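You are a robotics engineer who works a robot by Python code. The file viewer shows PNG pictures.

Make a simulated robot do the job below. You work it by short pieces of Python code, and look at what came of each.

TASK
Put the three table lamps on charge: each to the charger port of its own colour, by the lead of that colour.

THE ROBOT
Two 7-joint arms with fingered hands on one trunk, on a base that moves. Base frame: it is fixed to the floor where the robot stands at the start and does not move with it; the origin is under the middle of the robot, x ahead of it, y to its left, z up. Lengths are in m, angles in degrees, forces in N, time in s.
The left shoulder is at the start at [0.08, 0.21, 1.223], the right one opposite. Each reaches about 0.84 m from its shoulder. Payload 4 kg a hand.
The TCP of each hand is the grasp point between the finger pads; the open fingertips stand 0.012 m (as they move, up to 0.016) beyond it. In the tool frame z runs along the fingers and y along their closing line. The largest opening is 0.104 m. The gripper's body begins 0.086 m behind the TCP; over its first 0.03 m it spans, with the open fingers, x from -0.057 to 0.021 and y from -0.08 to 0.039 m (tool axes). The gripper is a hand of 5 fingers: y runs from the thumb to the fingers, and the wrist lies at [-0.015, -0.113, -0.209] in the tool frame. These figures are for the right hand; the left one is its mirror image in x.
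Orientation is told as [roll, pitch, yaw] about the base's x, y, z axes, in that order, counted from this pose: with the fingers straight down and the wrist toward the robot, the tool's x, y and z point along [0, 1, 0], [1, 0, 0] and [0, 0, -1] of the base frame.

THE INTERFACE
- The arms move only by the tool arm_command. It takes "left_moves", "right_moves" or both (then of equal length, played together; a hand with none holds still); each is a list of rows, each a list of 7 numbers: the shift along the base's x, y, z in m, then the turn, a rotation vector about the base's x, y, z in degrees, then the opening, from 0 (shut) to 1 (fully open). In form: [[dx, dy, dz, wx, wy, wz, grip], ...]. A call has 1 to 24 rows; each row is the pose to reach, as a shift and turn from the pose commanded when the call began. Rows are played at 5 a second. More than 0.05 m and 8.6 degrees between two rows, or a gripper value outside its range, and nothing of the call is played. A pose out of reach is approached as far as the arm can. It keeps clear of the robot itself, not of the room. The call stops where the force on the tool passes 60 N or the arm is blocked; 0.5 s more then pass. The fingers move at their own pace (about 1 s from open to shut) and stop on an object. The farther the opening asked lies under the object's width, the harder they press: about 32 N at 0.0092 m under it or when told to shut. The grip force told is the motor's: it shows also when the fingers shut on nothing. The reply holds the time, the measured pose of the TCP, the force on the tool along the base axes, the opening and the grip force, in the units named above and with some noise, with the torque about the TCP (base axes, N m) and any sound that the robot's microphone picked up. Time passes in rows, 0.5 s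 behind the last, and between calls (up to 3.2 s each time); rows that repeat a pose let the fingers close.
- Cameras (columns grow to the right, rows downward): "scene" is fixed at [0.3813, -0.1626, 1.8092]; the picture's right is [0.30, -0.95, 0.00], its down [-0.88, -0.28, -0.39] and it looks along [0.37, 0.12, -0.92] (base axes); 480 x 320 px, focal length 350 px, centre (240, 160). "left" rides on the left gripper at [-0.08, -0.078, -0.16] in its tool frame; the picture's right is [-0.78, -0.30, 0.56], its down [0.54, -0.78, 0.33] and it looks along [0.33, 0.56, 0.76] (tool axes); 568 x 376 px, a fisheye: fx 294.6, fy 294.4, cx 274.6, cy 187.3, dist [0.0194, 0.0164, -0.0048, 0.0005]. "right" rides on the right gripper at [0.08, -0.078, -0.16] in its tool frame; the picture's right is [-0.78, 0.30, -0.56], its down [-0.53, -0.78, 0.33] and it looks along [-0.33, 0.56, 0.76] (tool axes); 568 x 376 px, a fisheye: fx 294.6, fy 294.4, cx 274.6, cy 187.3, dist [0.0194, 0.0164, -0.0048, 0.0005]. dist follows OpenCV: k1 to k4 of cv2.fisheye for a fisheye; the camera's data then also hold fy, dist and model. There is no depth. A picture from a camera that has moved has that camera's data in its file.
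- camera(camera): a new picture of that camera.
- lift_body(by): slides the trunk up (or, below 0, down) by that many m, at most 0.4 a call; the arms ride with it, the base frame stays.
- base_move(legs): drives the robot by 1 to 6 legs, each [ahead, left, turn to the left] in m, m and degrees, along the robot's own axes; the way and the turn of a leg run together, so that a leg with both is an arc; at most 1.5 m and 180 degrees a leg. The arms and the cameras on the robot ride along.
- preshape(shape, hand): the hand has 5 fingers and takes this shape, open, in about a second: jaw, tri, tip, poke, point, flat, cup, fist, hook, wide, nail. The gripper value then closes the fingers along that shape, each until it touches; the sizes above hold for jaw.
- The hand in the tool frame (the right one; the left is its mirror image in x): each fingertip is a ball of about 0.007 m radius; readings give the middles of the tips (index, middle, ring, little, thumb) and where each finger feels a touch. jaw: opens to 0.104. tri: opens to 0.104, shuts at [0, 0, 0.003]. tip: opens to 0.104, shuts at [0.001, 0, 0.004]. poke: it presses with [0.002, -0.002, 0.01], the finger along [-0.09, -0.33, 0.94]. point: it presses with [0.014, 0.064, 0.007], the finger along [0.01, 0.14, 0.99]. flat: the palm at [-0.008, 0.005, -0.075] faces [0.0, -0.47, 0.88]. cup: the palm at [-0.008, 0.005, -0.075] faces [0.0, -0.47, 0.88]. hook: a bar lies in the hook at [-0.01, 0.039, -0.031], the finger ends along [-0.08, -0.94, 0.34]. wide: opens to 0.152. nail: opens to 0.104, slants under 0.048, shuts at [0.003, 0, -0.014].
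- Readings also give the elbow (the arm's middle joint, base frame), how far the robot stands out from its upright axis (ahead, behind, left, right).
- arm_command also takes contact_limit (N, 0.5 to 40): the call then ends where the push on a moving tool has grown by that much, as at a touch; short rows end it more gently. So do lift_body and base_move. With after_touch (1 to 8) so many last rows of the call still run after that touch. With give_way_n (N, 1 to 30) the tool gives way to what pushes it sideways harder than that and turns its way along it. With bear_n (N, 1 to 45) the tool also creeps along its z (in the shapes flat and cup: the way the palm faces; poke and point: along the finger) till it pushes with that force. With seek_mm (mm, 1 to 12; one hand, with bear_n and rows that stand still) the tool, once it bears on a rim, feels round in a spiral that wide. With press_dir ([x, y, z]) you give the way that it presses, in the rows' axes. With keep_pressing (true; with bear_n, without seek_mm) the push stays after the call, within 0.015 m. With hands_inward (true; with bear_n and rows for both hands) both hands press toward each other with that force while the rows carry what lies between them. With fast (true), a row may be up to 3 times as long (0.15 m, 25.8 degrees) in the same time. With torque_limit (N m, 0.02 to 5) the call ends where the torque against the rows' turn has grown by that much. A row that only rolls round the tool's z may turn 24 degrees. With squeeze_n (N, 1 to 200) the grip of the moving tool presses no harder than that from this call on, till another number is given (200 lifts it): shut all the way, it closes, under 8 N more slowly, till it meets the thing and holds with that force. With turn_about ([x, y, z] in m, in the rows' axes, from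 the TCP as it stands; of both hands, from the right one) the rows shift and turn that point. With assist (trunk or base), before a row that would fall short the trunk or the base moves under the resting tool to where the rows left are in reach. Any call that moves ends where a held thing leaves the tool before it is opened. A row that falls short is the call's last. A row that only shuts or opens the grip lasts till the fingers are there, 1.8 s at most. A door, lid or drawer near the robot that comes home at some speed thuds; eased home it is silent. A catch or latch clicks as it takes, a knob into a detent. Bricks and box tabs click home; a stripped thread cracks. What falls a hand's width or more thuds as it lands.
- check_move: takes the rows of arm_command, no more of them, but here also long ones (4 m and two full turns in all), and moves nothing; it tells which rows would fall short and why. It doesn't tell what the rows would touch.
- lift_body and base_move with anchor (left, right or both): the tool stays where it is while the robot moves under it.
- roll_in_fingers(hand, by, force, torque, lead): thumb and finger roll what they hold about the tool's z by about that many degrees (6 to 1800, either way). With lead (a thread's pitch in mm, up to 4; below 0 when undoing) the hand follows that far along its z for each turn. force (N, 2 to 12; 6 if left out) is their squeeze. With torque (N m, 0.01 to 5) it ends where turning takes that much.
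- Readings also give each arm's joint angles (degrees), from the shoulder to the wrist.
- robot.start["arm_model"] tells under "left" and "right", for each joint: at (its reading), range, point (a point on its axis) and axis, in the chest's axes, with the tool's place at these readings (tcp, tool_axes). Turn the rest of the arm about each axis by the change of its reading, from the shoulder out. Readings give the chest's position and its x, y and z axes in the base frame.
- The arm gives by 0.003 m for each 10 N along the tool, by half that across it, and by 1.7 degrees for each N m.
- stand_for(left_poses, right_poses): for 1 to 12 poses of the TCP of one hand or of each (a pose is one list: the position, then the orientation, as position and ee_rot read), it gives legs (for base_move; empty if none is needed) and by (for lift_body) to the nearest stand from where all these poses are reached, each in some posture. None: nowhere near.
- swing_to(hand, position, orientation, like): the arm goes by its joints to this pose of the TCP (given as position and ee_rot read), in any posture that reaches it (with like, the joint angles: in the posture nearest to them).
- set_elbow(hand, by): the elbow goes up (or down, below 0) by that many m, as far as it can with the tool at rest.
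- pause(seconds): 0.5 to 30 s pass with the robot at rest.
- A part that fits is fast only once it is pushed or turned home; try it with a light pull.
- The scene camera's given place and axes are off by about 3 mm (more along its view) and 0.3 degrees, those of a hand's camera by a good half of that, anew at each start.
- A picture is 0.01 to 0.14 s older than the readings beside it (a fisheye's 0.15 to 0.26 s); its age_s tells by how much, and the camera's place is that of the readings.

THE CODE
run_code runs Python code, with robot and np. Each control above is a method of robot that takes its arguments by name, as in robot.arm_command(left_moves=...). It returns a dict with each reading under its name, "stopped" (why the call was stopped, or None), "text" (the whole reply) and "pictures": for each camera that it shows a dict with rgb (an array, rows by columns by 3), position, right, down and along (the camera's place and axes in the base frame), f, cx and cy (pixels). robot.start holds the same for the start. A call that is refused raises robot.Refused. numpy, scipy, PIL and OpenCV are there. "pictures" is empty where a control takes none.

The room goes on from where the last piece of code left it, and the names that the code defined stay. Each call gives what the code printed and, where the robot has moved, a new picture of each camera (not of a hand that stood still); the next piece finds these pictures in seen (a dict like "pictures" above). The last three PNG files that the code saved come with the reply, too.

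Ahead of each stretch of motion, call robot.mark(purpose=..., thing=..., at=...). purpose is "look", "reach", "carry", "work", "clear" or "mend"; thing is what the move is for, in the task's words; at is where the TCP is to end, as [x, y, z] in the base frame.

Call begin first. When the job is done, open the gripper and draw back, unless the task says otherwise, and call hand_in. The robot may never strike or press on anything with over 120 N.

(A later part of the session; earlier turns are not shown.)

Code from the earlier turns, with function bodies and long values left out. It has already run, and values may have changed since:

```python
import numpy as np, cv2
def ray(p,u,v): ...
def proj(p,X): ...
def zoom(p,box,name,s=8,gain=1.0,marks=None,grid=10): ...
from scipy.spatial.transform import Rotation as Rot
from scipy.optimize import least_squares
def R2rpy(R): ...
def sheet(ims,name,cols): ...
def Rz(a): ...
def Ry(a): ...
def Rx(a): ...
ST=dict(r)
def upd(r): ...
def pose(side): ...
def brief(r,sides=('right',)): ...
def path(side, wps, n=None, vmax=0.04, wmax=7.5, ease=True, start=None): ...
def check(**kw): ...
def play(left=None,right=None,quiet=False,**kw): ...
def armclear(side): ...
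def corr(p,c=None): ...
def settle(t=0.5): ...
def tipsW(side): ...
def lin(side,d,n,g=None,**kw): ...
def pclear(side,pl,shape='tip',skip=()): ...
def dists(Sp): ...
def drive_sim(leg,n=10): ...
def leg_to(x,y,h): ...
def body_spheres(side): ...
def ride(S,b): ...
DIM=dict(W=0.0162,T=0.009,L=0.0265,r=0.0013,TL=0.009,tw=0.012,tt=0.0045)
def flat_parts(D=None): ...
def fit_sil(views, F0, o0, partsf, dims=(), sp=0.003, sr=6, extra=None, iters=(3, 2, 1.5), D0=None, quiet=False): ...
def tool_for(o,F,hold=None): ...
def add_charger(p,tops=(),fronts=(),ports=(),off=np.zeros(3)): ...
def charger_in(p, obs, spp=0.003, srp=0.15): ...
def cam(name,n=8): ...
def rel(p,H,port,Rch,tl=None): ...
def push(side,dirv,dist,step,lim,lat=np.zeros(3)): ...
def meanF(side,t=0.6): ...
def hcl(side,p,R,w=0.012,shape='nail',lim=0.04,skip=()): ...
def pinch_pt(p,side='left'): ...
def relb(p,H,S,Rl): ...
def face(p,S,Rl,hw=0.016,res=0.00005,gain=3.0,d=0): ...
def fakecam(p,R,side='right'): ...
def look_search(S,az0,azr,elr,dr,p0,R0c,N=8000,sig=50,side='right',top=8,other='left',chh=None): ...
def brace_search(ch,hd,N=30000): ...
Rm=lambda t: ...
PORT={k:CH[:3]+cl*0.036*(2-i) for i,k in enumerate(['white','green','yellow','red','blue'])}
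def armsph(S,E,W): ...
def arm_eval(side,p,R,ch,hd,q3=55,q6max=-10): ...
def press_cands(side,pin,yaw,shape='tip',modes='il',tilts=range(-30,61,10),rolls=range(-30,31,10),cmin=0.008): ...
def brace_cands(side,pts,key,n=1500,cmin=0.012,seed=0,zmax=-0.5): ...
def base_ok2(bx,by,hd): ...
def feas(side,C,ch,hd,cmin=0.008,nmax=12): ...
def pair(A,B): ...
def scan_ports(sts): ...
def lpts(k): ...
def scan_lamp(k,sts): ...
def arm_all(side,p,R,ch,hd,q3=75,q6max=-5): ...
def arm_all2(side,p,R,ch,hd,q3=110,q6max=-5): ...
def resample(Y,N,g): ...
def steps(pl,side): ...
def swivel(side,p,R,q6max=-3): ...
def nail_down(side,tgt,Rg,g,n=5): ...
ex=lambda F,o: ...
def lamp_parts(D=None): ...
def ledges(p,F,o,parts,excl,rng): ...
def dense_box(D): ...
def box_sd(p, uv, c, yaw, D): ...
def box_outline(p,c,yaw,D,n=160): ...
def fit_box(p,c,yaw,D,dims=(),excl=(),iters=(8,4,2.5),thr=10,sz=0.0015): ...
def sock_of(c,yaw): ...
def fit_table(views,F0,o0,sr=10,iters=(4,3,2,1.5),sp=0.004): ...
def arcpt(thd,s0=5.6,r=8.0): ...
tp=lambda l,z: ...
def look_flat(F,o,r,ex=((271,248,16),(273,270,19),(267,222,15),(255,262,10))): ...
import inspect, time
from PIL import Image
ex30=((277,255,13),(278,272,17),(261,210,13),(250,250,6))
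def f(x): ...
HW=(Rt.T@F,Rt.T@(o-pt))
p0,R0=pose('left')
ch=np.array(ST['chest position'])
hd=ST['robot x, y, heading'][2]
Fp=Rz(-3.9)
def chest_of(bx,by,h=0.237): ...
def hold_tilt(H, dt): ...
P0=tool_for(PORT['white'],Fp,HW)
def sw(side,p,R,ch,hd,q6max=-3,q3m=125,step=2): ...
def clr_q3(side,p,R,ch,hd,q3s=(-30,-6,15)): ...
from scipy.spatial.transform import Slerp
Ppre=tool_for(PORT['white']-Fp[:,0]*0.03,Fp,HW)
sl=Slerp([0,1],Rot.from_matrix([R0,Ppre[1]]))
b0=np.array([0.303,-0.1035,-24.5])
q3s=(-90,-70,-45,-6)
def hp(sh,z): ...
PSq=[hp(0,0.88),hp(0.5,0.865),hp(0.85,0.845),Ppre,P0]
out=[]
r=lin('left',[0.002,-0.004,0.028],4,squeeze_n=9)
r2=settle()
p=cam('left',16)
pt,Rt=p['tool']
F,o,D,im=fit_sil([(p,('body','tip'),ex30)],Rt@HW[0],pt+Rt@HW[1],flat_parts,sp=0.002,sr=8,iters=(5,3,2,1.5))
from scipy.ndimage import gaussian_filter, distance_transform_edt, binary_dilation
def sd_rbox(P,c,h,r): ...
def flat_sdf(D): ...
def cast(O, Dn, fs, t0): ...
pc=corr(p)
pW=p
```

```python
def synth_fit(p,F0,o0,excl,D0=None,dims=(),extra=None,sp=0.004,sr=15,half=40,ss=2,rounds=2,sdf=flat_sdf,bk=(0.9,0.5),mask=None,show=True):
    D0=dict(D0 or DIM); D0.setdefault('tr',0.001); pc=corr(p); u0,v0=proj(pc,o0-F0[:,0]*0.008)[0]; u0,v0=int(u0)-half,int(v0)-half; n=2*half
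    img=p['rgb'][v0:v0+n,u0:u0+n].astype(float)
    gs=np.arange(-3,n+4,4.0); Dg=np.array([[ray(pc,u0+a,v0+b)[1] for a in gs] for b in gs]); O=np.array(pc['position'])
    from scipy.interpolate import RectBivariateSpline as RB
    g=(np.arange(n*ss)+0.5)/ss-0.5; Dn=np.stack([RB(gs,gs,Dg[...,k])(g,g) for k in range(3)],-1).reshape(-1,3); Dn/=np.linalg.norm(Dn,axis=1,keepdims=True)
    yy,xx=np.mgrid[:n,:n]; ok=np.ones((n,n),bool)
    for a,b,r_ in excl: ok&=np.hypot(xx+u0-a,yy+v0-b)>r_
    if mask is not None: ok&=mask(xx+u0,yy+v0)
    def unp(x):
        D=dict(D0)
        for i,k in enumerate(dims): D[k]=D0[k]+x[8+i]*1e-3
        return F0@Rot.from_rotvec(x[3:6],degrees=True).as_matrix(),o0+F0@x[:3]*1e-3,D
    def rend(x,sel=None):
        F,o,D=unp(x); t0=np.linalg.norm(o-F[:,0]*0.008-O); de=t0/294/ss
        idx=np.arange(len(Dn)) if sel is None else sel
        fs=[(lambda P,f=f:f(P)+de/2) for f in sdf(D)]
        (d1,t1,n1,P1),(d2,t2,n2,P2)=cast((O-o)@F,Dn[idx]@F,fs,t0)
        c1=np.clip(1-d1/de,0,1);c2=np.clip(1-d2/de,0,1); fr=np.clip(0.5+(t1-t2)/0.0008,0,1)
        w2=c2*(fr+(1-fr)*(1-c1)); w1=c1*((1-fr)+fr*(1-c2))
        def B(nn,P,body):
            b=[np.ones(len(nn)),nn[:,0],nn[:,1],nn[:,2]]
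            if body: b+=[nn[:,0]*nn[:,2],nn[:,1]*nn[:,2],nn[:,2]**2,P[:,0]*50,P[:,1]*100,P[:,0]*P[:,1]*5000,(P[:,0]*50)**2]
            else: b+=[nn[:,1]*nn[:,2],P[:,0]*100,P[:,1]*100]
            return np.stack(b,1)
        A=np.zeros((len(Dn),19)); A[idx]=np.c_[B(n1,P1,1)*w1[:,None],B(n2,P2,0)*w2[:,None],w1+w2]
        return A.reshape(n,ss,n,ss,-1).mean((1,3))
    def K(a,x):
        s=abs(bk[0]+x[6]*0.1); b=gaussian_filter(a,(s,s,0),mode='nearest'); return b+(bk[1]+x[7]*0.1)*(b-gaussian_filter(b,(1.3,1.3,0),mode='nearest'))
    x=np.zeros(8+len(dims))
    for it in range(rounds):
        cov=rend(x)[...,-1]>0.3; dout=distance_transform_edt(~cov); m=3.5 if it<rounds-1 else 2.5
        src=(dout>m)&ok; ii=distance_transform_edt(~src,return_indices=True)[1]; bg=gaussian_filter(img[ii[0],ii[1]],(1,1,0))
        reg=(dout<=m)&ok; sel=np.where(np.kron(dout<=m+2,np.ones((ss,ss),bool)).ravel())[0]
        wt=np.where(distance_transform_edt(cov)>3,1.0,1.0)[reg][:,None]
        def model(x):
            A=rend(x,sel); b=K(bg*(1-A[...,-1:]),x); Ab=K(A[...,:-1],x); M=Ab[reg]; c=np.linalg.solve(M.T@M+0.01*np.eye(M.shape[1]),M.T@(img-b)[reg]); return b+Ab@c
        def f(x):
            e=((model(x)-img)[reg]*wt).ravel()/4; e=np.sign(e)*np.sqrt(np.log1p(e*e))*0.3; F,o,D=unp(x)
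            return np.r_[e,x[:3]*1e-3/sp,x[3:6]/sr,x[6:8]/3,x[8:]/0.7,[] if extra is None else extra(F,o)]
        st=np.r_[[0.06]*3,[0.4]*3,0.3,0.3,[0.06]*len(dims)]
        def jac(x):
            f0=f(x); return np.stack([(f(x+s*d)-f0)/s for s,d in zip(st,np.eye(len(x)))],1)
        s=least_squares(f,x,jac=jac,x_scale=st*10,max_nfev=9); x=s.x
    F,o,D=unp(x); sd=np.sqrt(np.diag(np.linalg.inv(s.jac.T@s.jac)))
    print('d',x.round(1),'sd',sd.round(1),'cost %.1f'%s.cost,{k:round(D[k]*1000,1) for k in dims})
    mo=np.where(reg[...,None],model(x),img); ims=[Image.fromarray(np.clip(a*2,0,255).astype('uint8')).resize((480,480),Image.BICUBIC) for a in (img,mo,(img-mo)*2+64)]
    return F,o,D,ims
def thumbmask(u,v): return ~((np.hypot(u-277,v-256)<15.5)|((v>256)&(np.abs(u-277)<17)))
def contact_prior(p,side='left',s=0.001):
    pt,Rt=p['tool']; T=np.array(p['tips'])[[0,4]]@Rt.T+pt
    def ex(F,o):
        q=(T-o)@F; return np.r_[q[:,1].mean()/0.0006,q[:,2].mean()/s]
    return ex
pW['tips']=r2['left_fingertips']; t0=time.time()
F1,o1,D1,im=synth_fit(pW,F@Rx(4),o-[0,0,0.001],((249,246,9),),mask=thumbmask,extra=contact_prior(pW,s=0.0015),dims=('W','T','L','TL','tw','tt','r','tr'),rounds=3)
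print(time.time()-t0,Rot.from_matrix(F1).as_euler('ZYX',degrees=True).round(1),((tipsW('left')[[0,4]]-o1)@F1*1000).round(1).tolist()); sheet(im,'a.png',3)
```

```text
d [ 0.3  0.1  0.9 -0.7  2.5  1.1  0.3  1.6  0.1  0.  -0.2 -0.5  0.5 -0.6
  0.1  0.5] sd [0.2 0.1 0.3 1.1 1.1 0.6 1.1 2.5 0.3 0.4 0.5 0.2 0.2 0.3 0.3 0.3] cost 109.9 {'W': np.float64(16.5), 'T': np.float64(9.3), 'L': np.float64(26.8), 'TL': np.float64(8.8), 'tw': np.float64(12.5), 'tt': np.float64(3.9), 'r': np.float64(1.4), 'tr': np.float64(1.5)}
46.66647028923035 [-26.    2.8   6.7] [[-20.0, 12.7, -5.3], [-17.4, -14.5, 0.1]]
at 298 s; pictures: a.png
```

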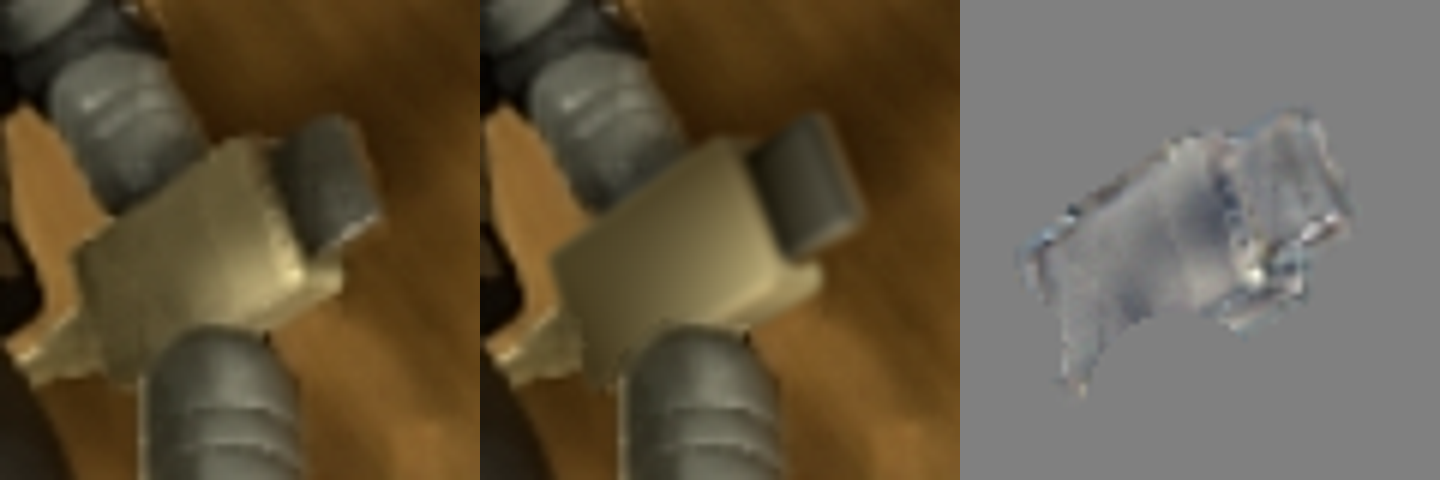

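```python
pt,Rt=pW['tool']; rayd=(o1-np.array(corr(pW)['position'])); rayd/=np.linalg.norm(rayd)
HW=(Rt.T@F1@Rx(0.7),Rt.T@(o1+rayd*0.001-pt)); print(HW)
p1,R1=pose('left')
Ppre=tool_for(PORT['white']-Fp[:,0]*0.026,Fp,HW); P0=tool_for(PORT['white'],Fp,HW); print(Ppre[0],R2rpy(Ppre[1]),hcl('left',*Ppre,0.015),hcl('left',*P0,0.015))
sl=Slerp([0,1],Rot.from_matrix([R1,Ppre[1]]))
for b1 in ((0.355,0.075,-25),(0.355,0.045,-25),(0.355,0.02,-20)):
  b1=np.array(b1); print(b1)
  for (x,y,z,sh) in ((0.795,0.23,0.895,0.2),(0.795,0.215,0.895,0.35),(0.79,0.18,0.87,0.6),(0.78,0.15,0.845,0.85),(*Ppre[0],1),(*P0[0],1)):
    pp=np.array([x,y,z]); RR=sl(sh).as_matrix(); o_=[]
    for sb in (0,0.25,0.5,0.75,1):
        b=b0*(1-sb)+b1*sb; c=clr_q3('left',pp,RR,chest_of(b[0],b[1]),b[2],(-25,-6)); o_.append(c)
    print(' ',pp.round(3),sh,o_,hcl('left',pp,RR,0.015,lim=0.04))
```

```text
(array([[-0.982 , -0.0501,  0.1822],
       [-0.0717,  0.9909, -0.1142],
       [-0.1748, -0.1252, -0.9766]]), array([-0.0204, -0.0017, -0.0178]))
[0.7687 0.1328 0.831 ] [10.5662  6.558  90.2411] {'white_base': 21, 'green': 30, 'charger': 22, 'table': 14} {'charger': 1, 'table': 14}
[  0.355   0.075 -25.   ]
  [0.795 0.23  0.895] 0.2 [[25, 20], [36, 31], [46, 45], [33, 35], [17, 20]] {'white': 29}
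  [0.795 0.215 0.895] 0.35 [[22, 16], [32, 27], [45, 41], [36, 41], [19, 23]] {'white': 28}
  [0.79 0.18 0.87] 0.6 [[3, -2], [13, 7], [27, 22], [38, 36], [20, 27]] {'white': 35, 'charger': 21}
  [0.78  0.15  0.845] 0.85 [[-13, -18], [-2, -8], [12, 5], [24, 19], [23, 29]] {'white_base': 37, 'charger': 21, 'table': 28}
  [0.769 0.133 0.831] 1 [[-24, -29], [-12, -19], [2, -4], [12, 7], [23, 18]] {'white_base': 21, 'green': 30, 'charger': 22, 'table': 14}
  [0.795 0.131 0.831] 1 [[-12, -17], [-1, -10], [13, 3], [27, 19], [26, 32]] {'charger': 1, 'table': 14}
[  0.355   0.045 -25.   ]
  [0.795 0.23  0.895] 0.2 [[25, 20], [34, 29], [44, 41], [41, 43], [27, 30]] {'white': 29}
  [0.795 0.215 0.895] 0.35 [[22, 16], [30, 25], [40, 36], [45, 47], [31, 34]] {'white': 28}
  [0.79 0.18 0.87] 0.6 [[3, -2], [11, 5], [22, 17], [34, 29], [33, 39]] {'white': 35, 'charger': 21}
  [0.78  0.15  0.845] 0.85 [[-13, -18], [-4, -10], [6, 0], [18, 13], [27, 23]] {'white_base': 37, 'charger': 21, 'table': 28}
  [0.769 0.133 0.831] 1 [[-24, -29], [-15, -21], [-3, -9], [7, 3], [16, 11]] {'white_base': 21, 'green': 30, 'charger': 22, 'table': 14}
  [0.795 0.131 0.831] 1 [[-12, -17], [-4, -12], [7, -1], [21, 12], [31, 24]] {'charger': 1, 'table': 14}
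[  0.355   0.02  -20.   ]
  [0.795 0.23  0.895] 0.2 [[25, 20], [33, 28], [43, 39], [43, 47], [32, 35]] {'white': 29}
  [0.795 0.215 0.895] 0.35 [[22, 16], [30, 24], [39, 34], [47, 45], [35, 40]] {'white': 28}
  [0.79 0.18 0.87] 0.6 [[3, -2], [11, 5], [21, 15], [32, 26], [37, 37]] {'white': 35, 'charger': 21}
  [0.78  0.15  0.845] 0.85 [[-13, -18], [-5, -11], [5, -1], [16, 9], [24, 20]] {'white_base': 37, 'charger': 21, 'table': 28}
  [0.769 0.133 0.831] 1 [[-24, -29], [-16, -22], [-5, -12], [5, 0], [13, 8]] {'white_base': 21, 'green': 30, 'charger': 22, 'table': 14}
  [0.795 0.131 0.831] 1 [[-12, -17], [-4, -12], [6, -3], [18, 8], [28, 20]] {'charger': 1, 'table': 14}
at 298 s; pictures: none, as the robot has not moved
```

```python
robot.mark(purpose='carry',thing='white lead, flat plug',at=[0.795,0.228,0.895])
pl=path('left',[([0.793,0.243,0.868],sl(0.1).as_matrix(),0),([0.795,0.228,0.895],sl(0.2).as_matrix(),0)],vmax=0.018)
pclear('left',pl,'nail'); r=play(left=pl,squeeze_n=10,contact_limit=8,quiet=True); brief(r,('left',)); armclear('left')
leg=leg_to(0.355,0.075,-25); print(leg)
SR=body_spheres('right')
for b in drive_sim(leg,5):
    D=dists(ride(SR,b)); print(b.round(3),{k:int(v.min()*1000) for k,v in D.items() if v.min()<0.12})
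```

```text
left 5 19:white 24:white 26:white 28:white 29:white
stopped: None t 300.8
  left [0.7957, 0.2284, 0.8968] [12.4, 0.4, 72.7] F [-0.1, -0.6, -0.2] T [0.0, 0.0, 0.0] w 0.0119 gf 4.5 
   q [39.0, 11.0, -6.2, 64.8, -38.4, -72.4, 70.8] E [0.496, 0.0679, 1.1631]
  # left_touch: [[-0.0034, 0.0083, -0.0129], -, -, -, [-0.0044, -0.0089, -0.0157]]
  # left joints allow a turn about the tool's z of: [160.0, -70.0]
left arm {'white': 75, 'green': 26}
left hand {'white': 30}
[-0.027549271501738894, 0.18396526093637422, -0.5]
[  0.303  -0.104 -24.5  ] {}
[  0.313  -0.068 -24.6  ] {}
[  0.324  -0.032 -24.7  ] {}
[  0.334   0.004 -24.8  ] {'red': 109}
[  0.344   0.039 -24.9  ] {'red': 92}
[  0.355   0.075 -25.   ] {'red': 79}
at 301 s; pictures: scene, left
```

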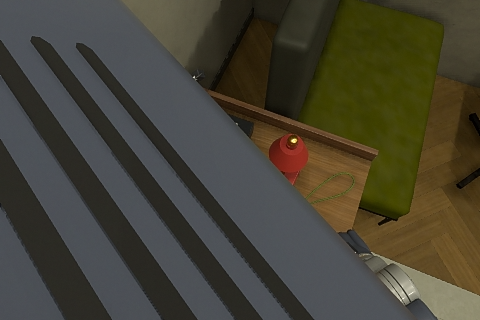

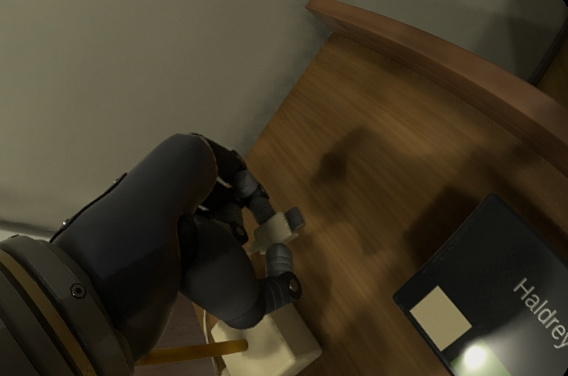

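```python
robot.mark(purpose='carry',thing='white lead, flat plug',at=[0.795,0.228,0.897])
r=upd(robot.base_move(legs=[leg],anchor='left')); brief(r,('left','right')); print(r['robot x, y, heading'],r['chest position']); armclear('left'); armclear('right')
```

```text
stopped: None t 305.1
  left [0.7933, 0.2211, 0.8976] [12.1, 0.6, 72.2] F [0.5, -0.5, 0.0] T [0.03, 0.01, 0.0] w 0.013 gf 4.9 
   q [18.0, 4.7, -18.6, 71.8, -33.1, -92.7, 96.7] E [0.5208, 0.2353, 1.1611]
  right [0.586, -0.1845, 1.0011] [-15.4, 14.4, 52.7] F [0.0, 0.0, -0.4] T [0.05, 0.02, -0.02] w 0.0232 gf 0.1 
   q [65.8, 57.9, -132.9, 113.0, 28.8, -46.7, -9.2] E [0.317, -0.4131, 1.3133]
  # left_touch: [[-0.0031, 0.0081, -0.013], -, -, -, [-0.004, -0.0097, -0.0158]]
[0.3506, 0.0729, -25.0] [0.3529, 0.0707, 1.4595]
left arm {'white': 29, 'green': 57}
left hand {'white': 27}
right arm {}
right hand {}
at 305 s; pictures: scene, right, left
```

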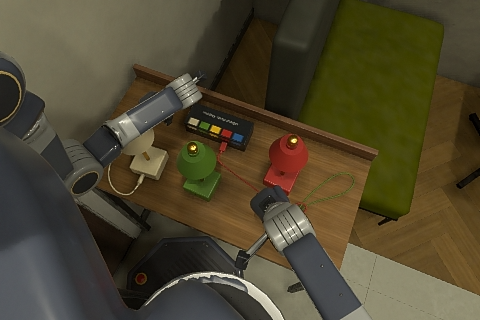

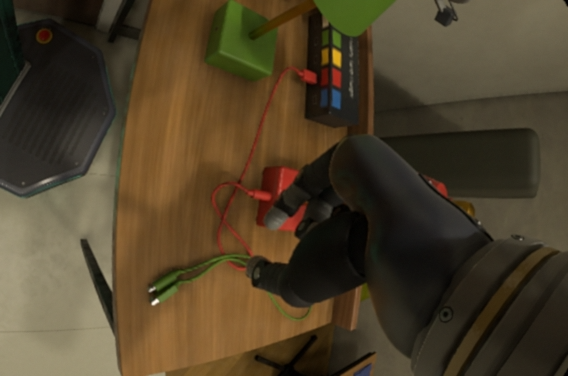

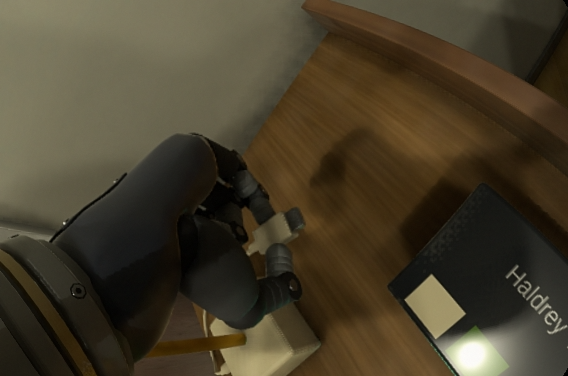

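```python
ch=np.array(ST['chest position']); hd=ST['robot x, y, heading'][2]
pc_,Rc_=pose('left'); sl2=Slerp([0,1],Rot.from_matrix([Rc_,Ppre[1]]))
Ppre=tool_for(PORT['white']-Fp[:,0]*0.024,Fp,HW)
pl=path('left',[([0.788,0.185,0.87],sl2(0.45).as_matrix(),0),([0.777,0.15,0.843],sl2(0.85).as_matrix(),0),(*Ppre,0)],vmax=0.02)
pclear('left',pl,'nail'); print([clr_q3('left',a[0],a[1],ch,hd,(-35,-18,0)) for a in pl]); check(left=pl)
robot.mark(purpose='carry',thing='white lead, flat plug',at=Ppre[0].round(3).tolist())
r=play(left=pl,contact_limit=5,quiet=True); brief(r,('left',)); armclear('left'); r2=settle()
p=cam('left',16); p['tips']=r2['left_fingertips']; pW2=p
sheet([zoom(p,(220,150,380,310),None,5,1.8)],'a.png',1)
```

```text
left 7 26:white 27:white 24:charger 24:charger 23:charger 21:table 14:table
[[19, 23, 27], [19, 24, 28], [18, 24, 31], [18, 25, 32], [20, 27, 28], [21, 26, 21], [22, 21, 16]]
every row is in reach
left fingertips at the last pose, as now bent (base frame): [[0.777, 0.149, 0.843], [0.773, 0.138, 0.888], [0.758, 0.137, 0.898], [0.749, 0.136, 0.906], [0.777, 0.121, 0.847]]
stopped: None t 310.0
  left [0.7714, 0.1323, 0.8302] [10.7, 6.7, 90.5] F [-0.7, 0.0, -0.8] T [0.04, 0.0, 0.0] w 0.0129 gf 4.6 
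   q [4.1, 15.4, -18.5, 49.3, -13.1, -90.3, 127.0] E [0.5703, 0.2118, 1.1651]
  # left_touch: [[-0.0037, 0.0077, -0.0129], -, -, -, [-0.0043, -0.0095, -0.0159]]
  # left joints allow a turn about the tool's z of: [230.0, -60.0]
left arm {'white': 41, 'green': 24}
left hand {'white_base': 22, 'green': 33, 'charger': 19, 'table': -3}
at 311 s; pictures: scene, left, a.png
```

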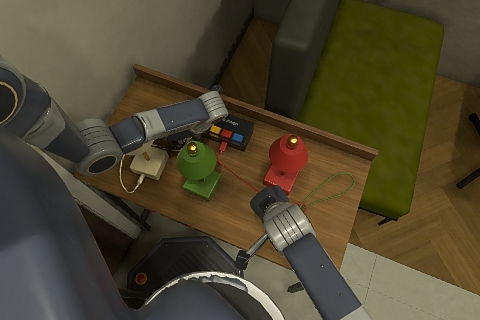

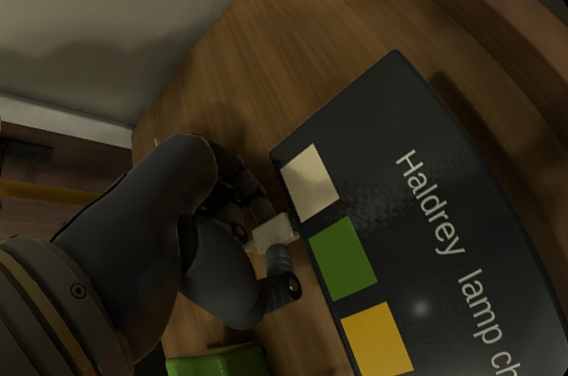

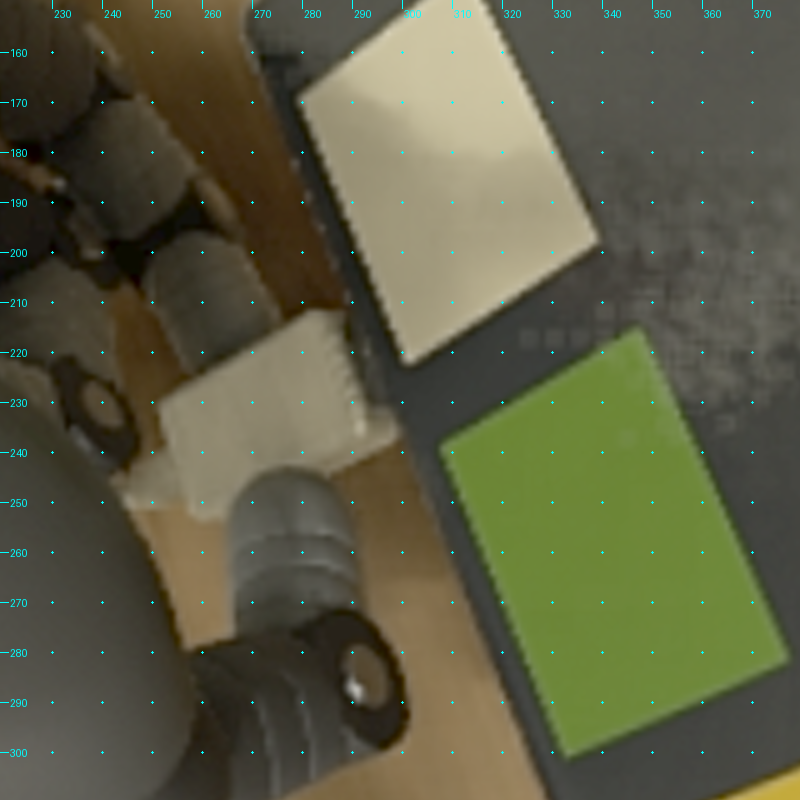

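```python
ob=add_charger(p,('white','green','yellow')); Pn,Rch=charger_in(p,ob); print({k:v.round(4) for k,v in Pn.items()}); e=rel(p,HW,Pn['white'],Rch)
DIMF=dict(DIM); DIMF.update(W=0.0165,T=0.0093,L=0.0268,TL=0.009,tw=0.0124,tt=0.0041,r=0.0014,tr=0.0014)
def m2(u,v): return thumbmask(u,v)&(u<286.5+(v-211)*0.46-0.5)
pt,Rt=p['tool']
F2,o2,D2,im=synth_fit(p,Rt@HW[0],pt+Rt@HW[1],((249,246,9),),D0=DIMF,mask=m2,sp=0.0008,sr=5,rounds=2)
HW2=(Rt.T@F2,Rt.T@(o2-pt)); e=rel(p,HW2,Pn['white'],Rch); print(((tipsW('left')[[0,4]]-o2)@F2*1000).round(1).tolist(),r2['left_touch'],r2['left_fingertips'],r2['left_mean force'])
z=zoom(p,(260,130,440,380),None,3,1.5,marks=[o_[2] for o_ in ob]); sheet(im,'a.png',3); z.save('b.png')
```

```text
charger shift [-0.18 -0.16  0.17 -0.14  0.02  0.29] sd [0.13 0.11 0.21 0.14 0.14 0.1 ]
{'white': array([0.8174, 0.1308, 0.8448]), 'green': array([0.8152, 0.0949, 0.8449]), 'yellow': array([0.8129, 0.059 , 0.845 ]), 'red': array([0.8106, 0.0231, 0.8451]), 'blue': array([ 0.8084, -0.0128,  0.8451])}
tip rel port (ahead,left,up) [-13.24   1.33  -0.08] axis [-180.     0.1    0.2]
d [ 1.1 -0.9 -0.  -3.5  5.6 -0.4 -0.4 -1.5] sd [0.2 0.1 0.2 1.  0.5 0.3 1.  2. ] cost 80.9 {}
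tip rel port (ahead,left,up) [-12.18   0.31  -1.03] axis [176.3  -0.7  -8.9]
[[-19.6, 12.8, -3.4], [-17.7, -14.2, -0.9]] [[-0.0026, 0.0078, -0.0131], None, None, None, [-0.0044, -0.009, -0.0155]] [[-0.003, 0.0127, -0.0145], [0.0096, -0.0029, -0.0551], [0.0242, -0.0049, -0.0635], [0.0357, -0.0072, -0.0682], [-0.003, -0.0145, -0.0153]] [0.29, 0.13, 0.42]
at 311 s; pictures: a.png, b.png
```

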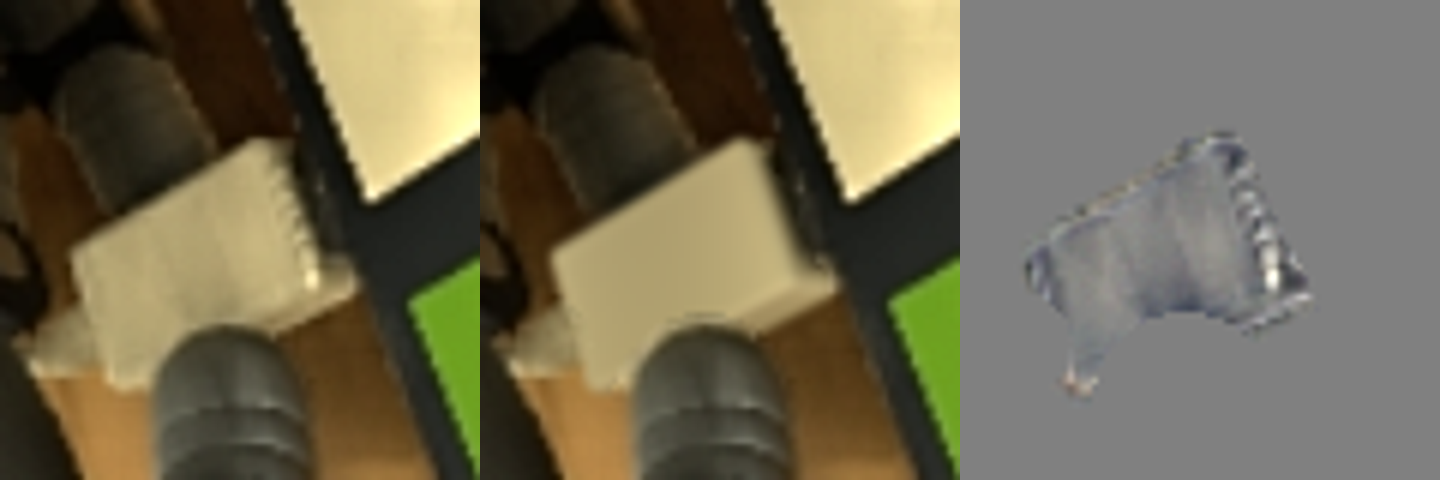

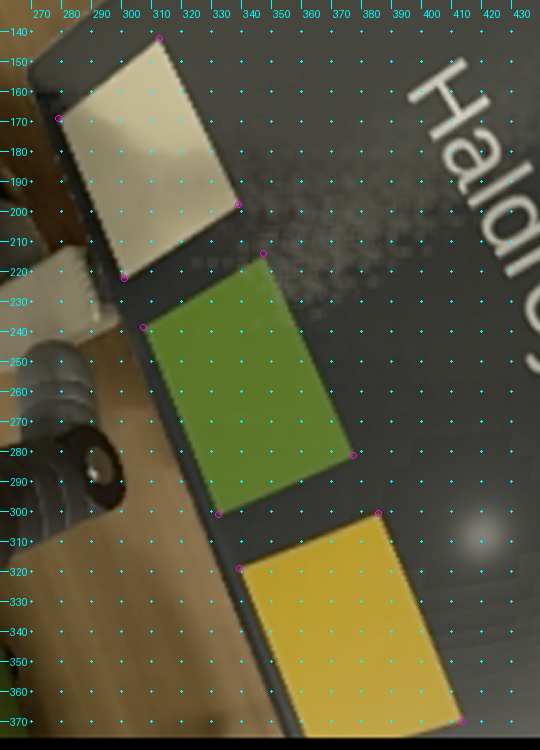

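```python
a=zoom(pW,(240,200,310,262),None,10,2.2,grid=5); b=zoom(pW2,(240,200,310,262),None,10,1.9,grid=5)
sheet([a,b],'a.png',2)
print(Rot.from_matrix(Rch.T@F2).as_euler('ZYX',degrees=True), Rot.from_matrix(Rch.T@Rt@HW[0]).as_euler('ZYX',degrees=True))
```

```text
[-0.6472  5.7473 -3.4987] [-0.0708  0.1256  0.0252]
at 311 s; pictures: a.png
```

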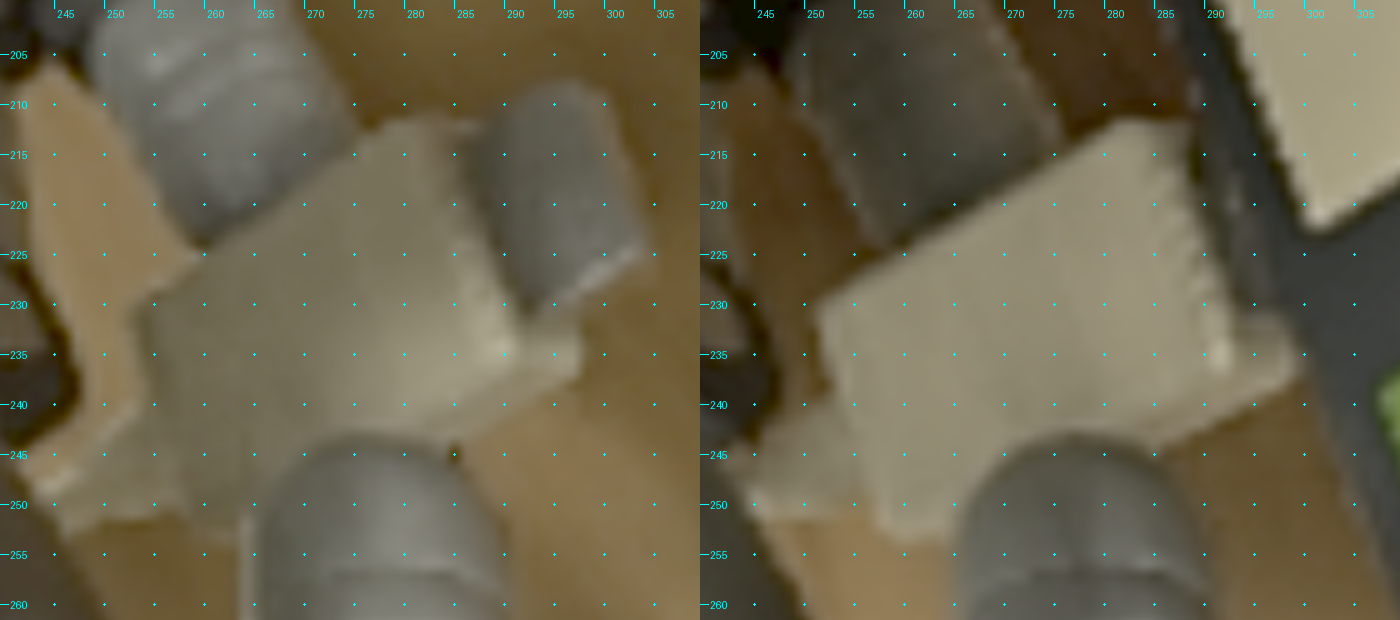

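```python
def flat_pose(p,H,port,Rc,d,lat=0,up=0,frac=1.0,TL=0.009,ypr=(0,0,0)):
    # target tool pose (in the readings' frame) that puts the blade's tip at port+(d,lat,up), square to the charger
    pt,Rt=p['tool']; F=Rt@H[0]; tip=pt+Rt@H[1]+F[:,0]*TL
    Fg=Rc@Rz(ypr[0])@Ry(ypr[1])@Rx(ypr[2]); dR=Rot.from_rotvec(Rot.from_matrix(Fg@F.T).as_rotvec()*frac).as_matrix()
    dt=port+Rc@[d,lat,up]+dR@(pt-tip)-pt
    return dt,dR
def rel_rows(dt,dR,n,g):
    rv=Rot.from_matrix(dR).as_rotvec(degrees=True); return [[*map(float,dt*(i+1)/n),*map(float,rv*(i+1)/n),g] for i in range(n)]
dt,dR=flat_pose(p,HW2,Pn['white'],Rch,-0.004,0,-0.0003,frac=0.85); pc_,Rc_=pose('left')
print(dt,Rot.from_matrix(dR).as_rotvec(degrees=True))
for d in (0,0.013):
    pp=pc_+dt+Rch[:,0]*d; print(hcl('left',pp,dR@Rc_,0.015),clr_q3('left',pp,dR@Rc_,ch,hd,(-35,-18,0)))
```

```text
[ 0.0097 -0.0004 -0.0021] [ 2.6296 -5.075   0.4119]
{'white_base': 24, 'green': 26, 'charger': 15, 'table': 12} [18, 12, 7]
{'white_base': 34, 'green': 39, 'charger': 3, 'table': 12} [25, 19, 14]
at 311 s; pictures: none, as the robot has not moved
```

```python
robot.mark(purpose='work',thing='white lead, flat plug into the white port',at=(pc_+dt+Rch[:,0]*0.013).round(3).tolist())
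r=upd(robot.arm_command(left_moves=rel_rows(dt,dR,3,0),contact_limit=2.5,squeeze_n=13)); brief(r,('left',)); armclear('left'); r2=settle()
p=cam('left',16); p['tips']=r2['left_fingertips']; pW3=p
ob=add_charger(p,('white','green','yellow')); Pn,Rch=charger_in(p,ob); e=rel(p,HW2,Pn['white'],Rch); print(r2['left_touch'],r2['left_fingertips'],r2['left_mean force'])
a=zoom(pW2,(240,200,310,262),None,10,1.9,grid=5); b=zoom(pW3,(240,200,310,262),None,10,1.9,grid=5)
sheet([a,b],'a.png',2)
```

```text
stopped: None t 311.7
  left [0.7804, 0.1326, 0.8284] [5.6, 4.0, 90.1] F [0.1, 0.5, 0.1] T [0.03, -0.01, -0.02] w 0.0128 gf 6.1 
   q [2.2, 15.4, -19.8, 48.4, -16.2, -88.9, 133.0] E [0.5709, 0.2118, 1.1658]
  # left_touch: [[-0.0034, 0.0076, -0.0133], -, -, -, [-0.0039, -0.0087, -0.0157]]
  # left joints allow a turn about the tool's z of: [90.0, -60.0]
left arm {'white': 45, 'green': 13}
left hand {'white_base': 24, 'green': 25, 'charger': 15, 'table': -4}
charger shift [ 0.   -0.56 -0.39  0.04 -0.   -0.  ] sd [0.12 0.1  0.19 0.13 0.14 0.09]
tip rel port (ahead,left,up) [-4.98 -0.61  0.01] axis [179.6  -0.1  -1.1]
[[-0.0025, 0.0076, -0.012], None, None, None, [-0.0035, -0.0087, -0.016]] [[-0.003, 0.0127, -0.0145], [0.0089, -0.0034, -0.0578], [0.0265, -0.0055, -0.0651], [0.0372, -0.0062, -0.0704], [-0.003, -0.0145, -0.0153]] [0.04, 0.16, 0.1]
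at 312 s; pictures: scene, left, a.png
```

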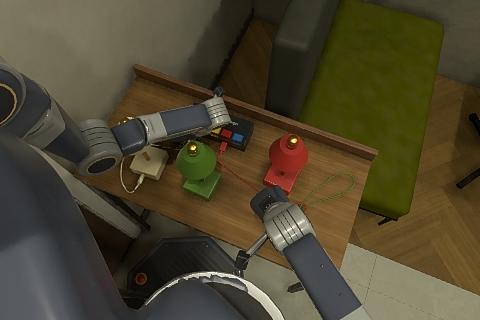

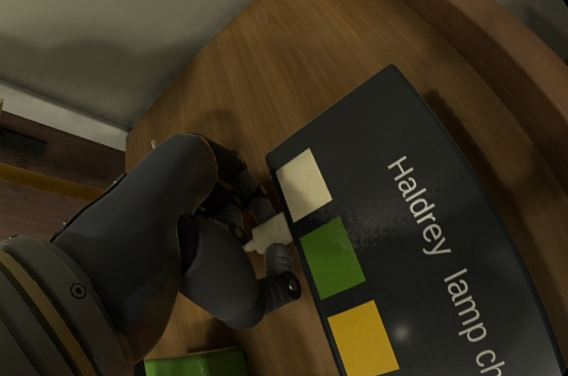

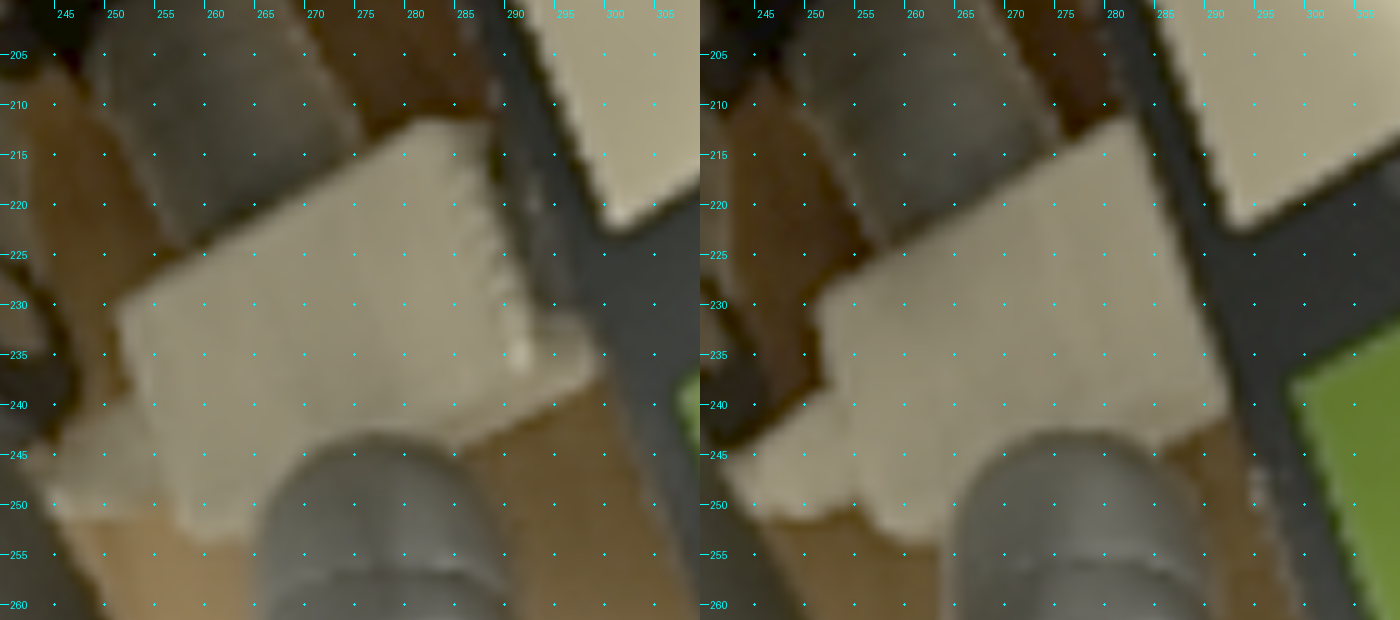

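```python
ax=Rch[:,0]
r=push('left',ax,0.014,0.002,2.5,lat=Rch@[0,0.0006,-0.0003]); f=meanF('left')
p=cam('left',12); ob=add_charger(p,('white','green','yellow')); Pn,Rch=charger_in(p,ob); e=rel(p,HW2,Pn['white'],Rch); print(ST['left_touch'],ST['left_fingertips'])
b=zoom(p,(240,200,310,262),None,10,1.9,grid=5)
sheet([zoom(pW3,(240,200,310,262),None,10,1.9,grid=5),b],'a.png',2)
```

```text
moved along 7.4 mm stop: stopped in row 6 (left hand): the force on the tool changed  F [-0.7, 0.3, 1.6] ['left_touch: [[-0.0033, 0.008, -0.0122], -, -, -, [-0.0042, -0.0087, -0.0161]]']
mean F (ahead,left,up) [ 0.05 -0.11  0.25] T [0.03, -0.02, -0.05] 0.0129
charger shift [-0.23  0.19  0.72 -0.03 -0.    0.1 ] sd [0.15 0.12 0.24 0.13 0.14 0.1 ]
tip rel port (ahead,left,up) [ 2.1  -0.47  0.28] axis [179.6  -0.3  -1.3]
[[-0.0031, 0.0074, -0.013], None, None, None, [-0.0038, -0.0087, -0.0164]] [[-0.0026, 0.0124, -0.0138], [0.0094, -0.002, -0.0591], [0.0248, -0.0043, -0.0652], [0.0372, -0.0062, -0.0704], [-0.0034, -0.0153, -0.0152]]
at 315 s; pictures: scene, left, a.png
```

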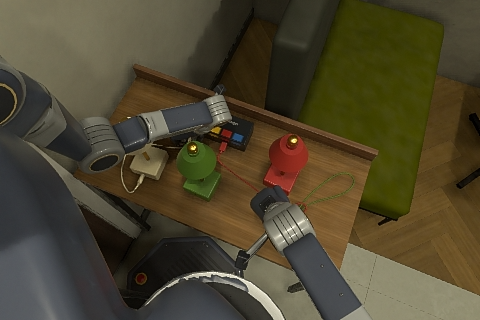

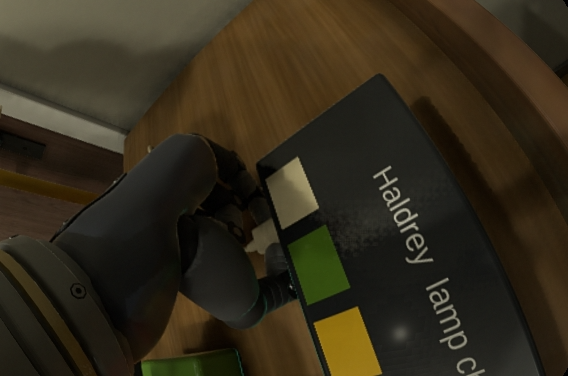

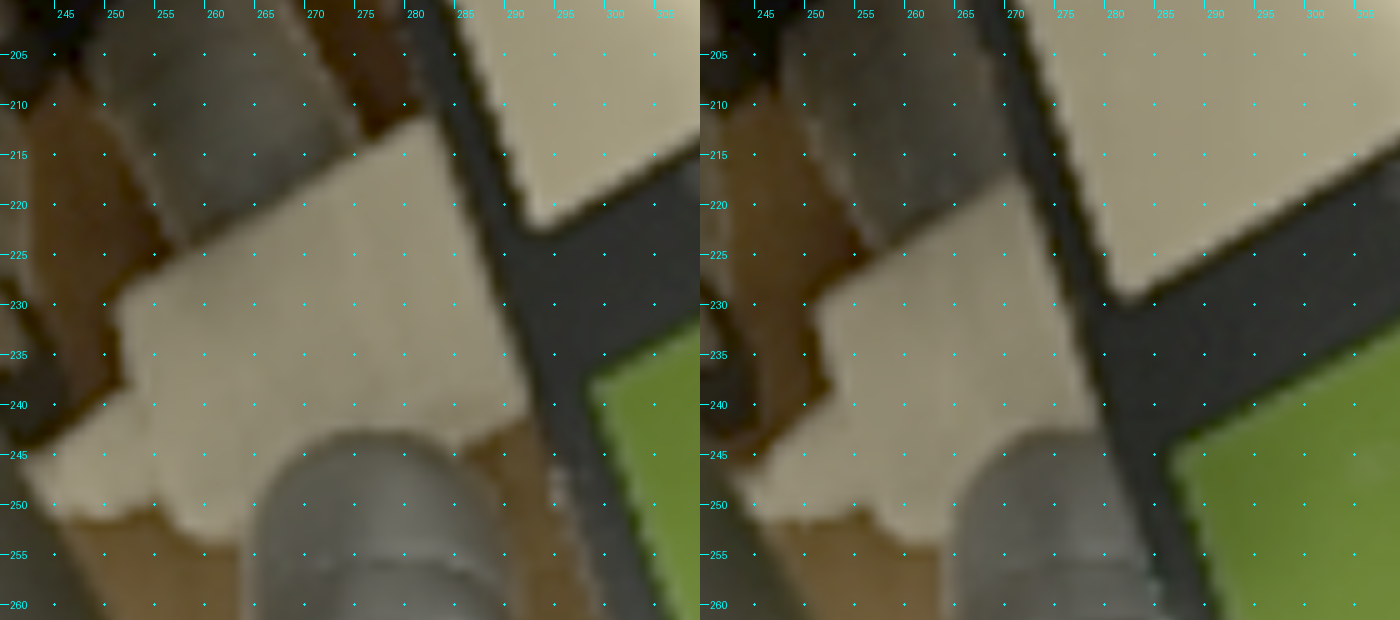

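```python
r=push('left',ax,0.008,0.001,4,lat=Rch@[0,0.0003,0]); f=meanF('left')
p=cam('left',12); ob=add_charger(p,('white','green','yellow')); Pn,Rch=charger_in(p,ob); e=rel(p,HW2,Pn['white'],Rch); print(ST['left_touch'],ST['left_fingertips'])
b=zoom(p,(240,200,310,262),None,10,1.9,grid=5)
sheet([zoom(pW3,(240,200,310,262),None,10,1.9,grid=5),b],'a.png',2)
```

```text
moved along 2.0 mm stop: stopped in row 6 (left hand): the force on the tool changed  F [-1.2, -1.3, 0.9] ['left_touch: [[-0.0022, 0.0082, -0.0127], -, -, -, [-0.0026, -0.01, -0.0156]]']
mean F (ahead,left,up) [-1.3  -1.14  0.55] T [-0.01, -0.04, -0.04] 0.0121
charger shift [-2.03  0.87 -1.47  0.17  0.1  -0.06] sd [0.16 0.13 0.25 0.15 0.15 0.1 ]
tip rel port (ahead,left,up) [ 4.65 -0.25  0.62] axis [179.4  -0.1  -1. ]
[[-0.0018, 0.0078, -0.0132], None, None, None, [-0.0026, -0.009, -0.0168]] [[-0.003, 0.0132, -0.0146], [0.0094, -0.002, -0.0591], [0.0246, -0.0041, -0.0662], [0.0367, -0.0066, -0.0709], [-0.0035, -0.0145, -0.0155]]
at 317 s; pictures: scene, a.png
```

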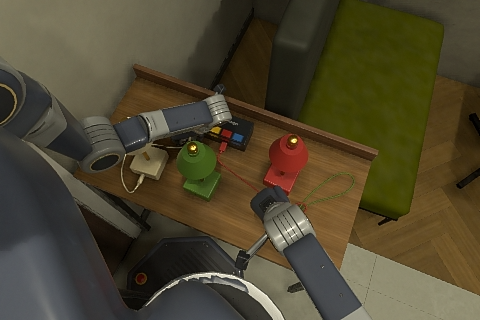

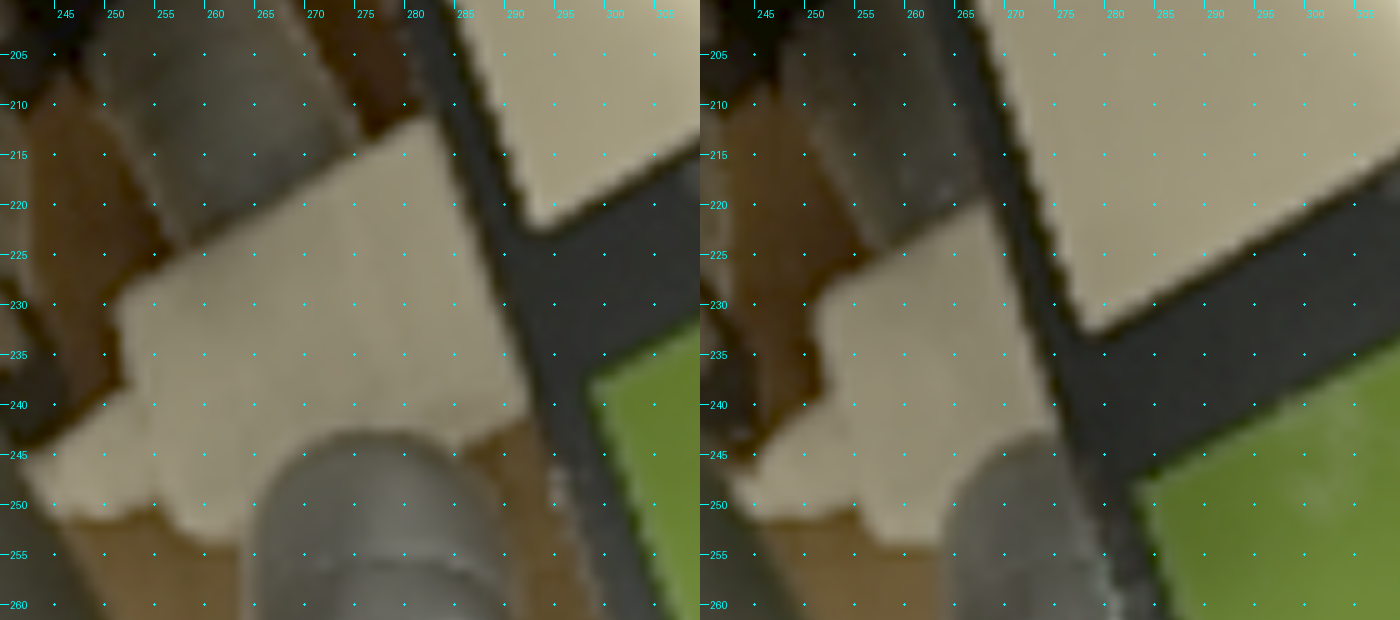

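```python
PnA=Pn['white'].copy()
r=upd(robot.arm_command(left_moves=[[0,0,0,0,0,0,0]]*3,bear_n=7,seek_mm=1.5,press_dir=[*map(float,ax)])); brief(r,('left',)); f=meanF('left')
p=cam('left',12); ob=add_charger(p,('white','green','yellow')); Pn,Rch=charger_in(p,ob); e=rel(p,HW2,Pn['white'],Rch); print(ST['left_touch'],ST['left_fingertips'])
b=zoom(p,(240,200,310,262),None,10,1.9,grid=5)
sheet([zoom(pW3,(240,200,310,262),None,10,1.9,grid=5),b],'a.png',2)
```

```text
stopped: None t 333.9
  left [0.7938, 0.1312, 0.8297] [3.9, 4.4, 91.1] F [-5.4, -0.2, 0.6] T [0.04, -0.08, -0.01] w 0.0109 gf 13.0 
   q [1.7, 17.0, -18.5, 46.5, -16.6, -87.5, 133.8] E [0.5812, 0.2069, 1.1673]
  # left_mean force: [-4.69, -1.03, 0.69]
  # left_touch: [[-0.0032, 0.0083, -0.0132], -, -, -, [-0.0033, -0.0089, -0.0143]]
  # right_mean force: [0.03, 0.04, 0.05]
  # left joints allow a turn about the tool's z of: [90.0, -60.0]
  # the left tool went since the first touch: [0.0038, -0.0017, 0.0005]
mean F (ahead,left,up) [-5.66 -0.14 -0.35] T [0.0, -0.09, -0.02] 0.0109
charger shift [-1.1   1.71 -0.4  -0.04  0.07 -0.04] sd [0.17 0.13 0.27 0.14 0.15 0.1 ]
tip rel port (ahead,left,up) [ 7.6  -0.75  1.53] axis [179.3   1.5   1.2]
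[[-0.0025, 0.0078, -0.0136], None, None, None, [-0.0042, -0.0083, -0.015]] [[-0.0039, 0.0122, -0.0142], [0.0094, -0.002, -0.0591], [0.0246, -0.0041, -0.0662], [0.0367, -0.0066, -0.0709], [-0.0035, -0.0145, -0.0155]]
at 335 s; pictures: scene, left, a.png
```

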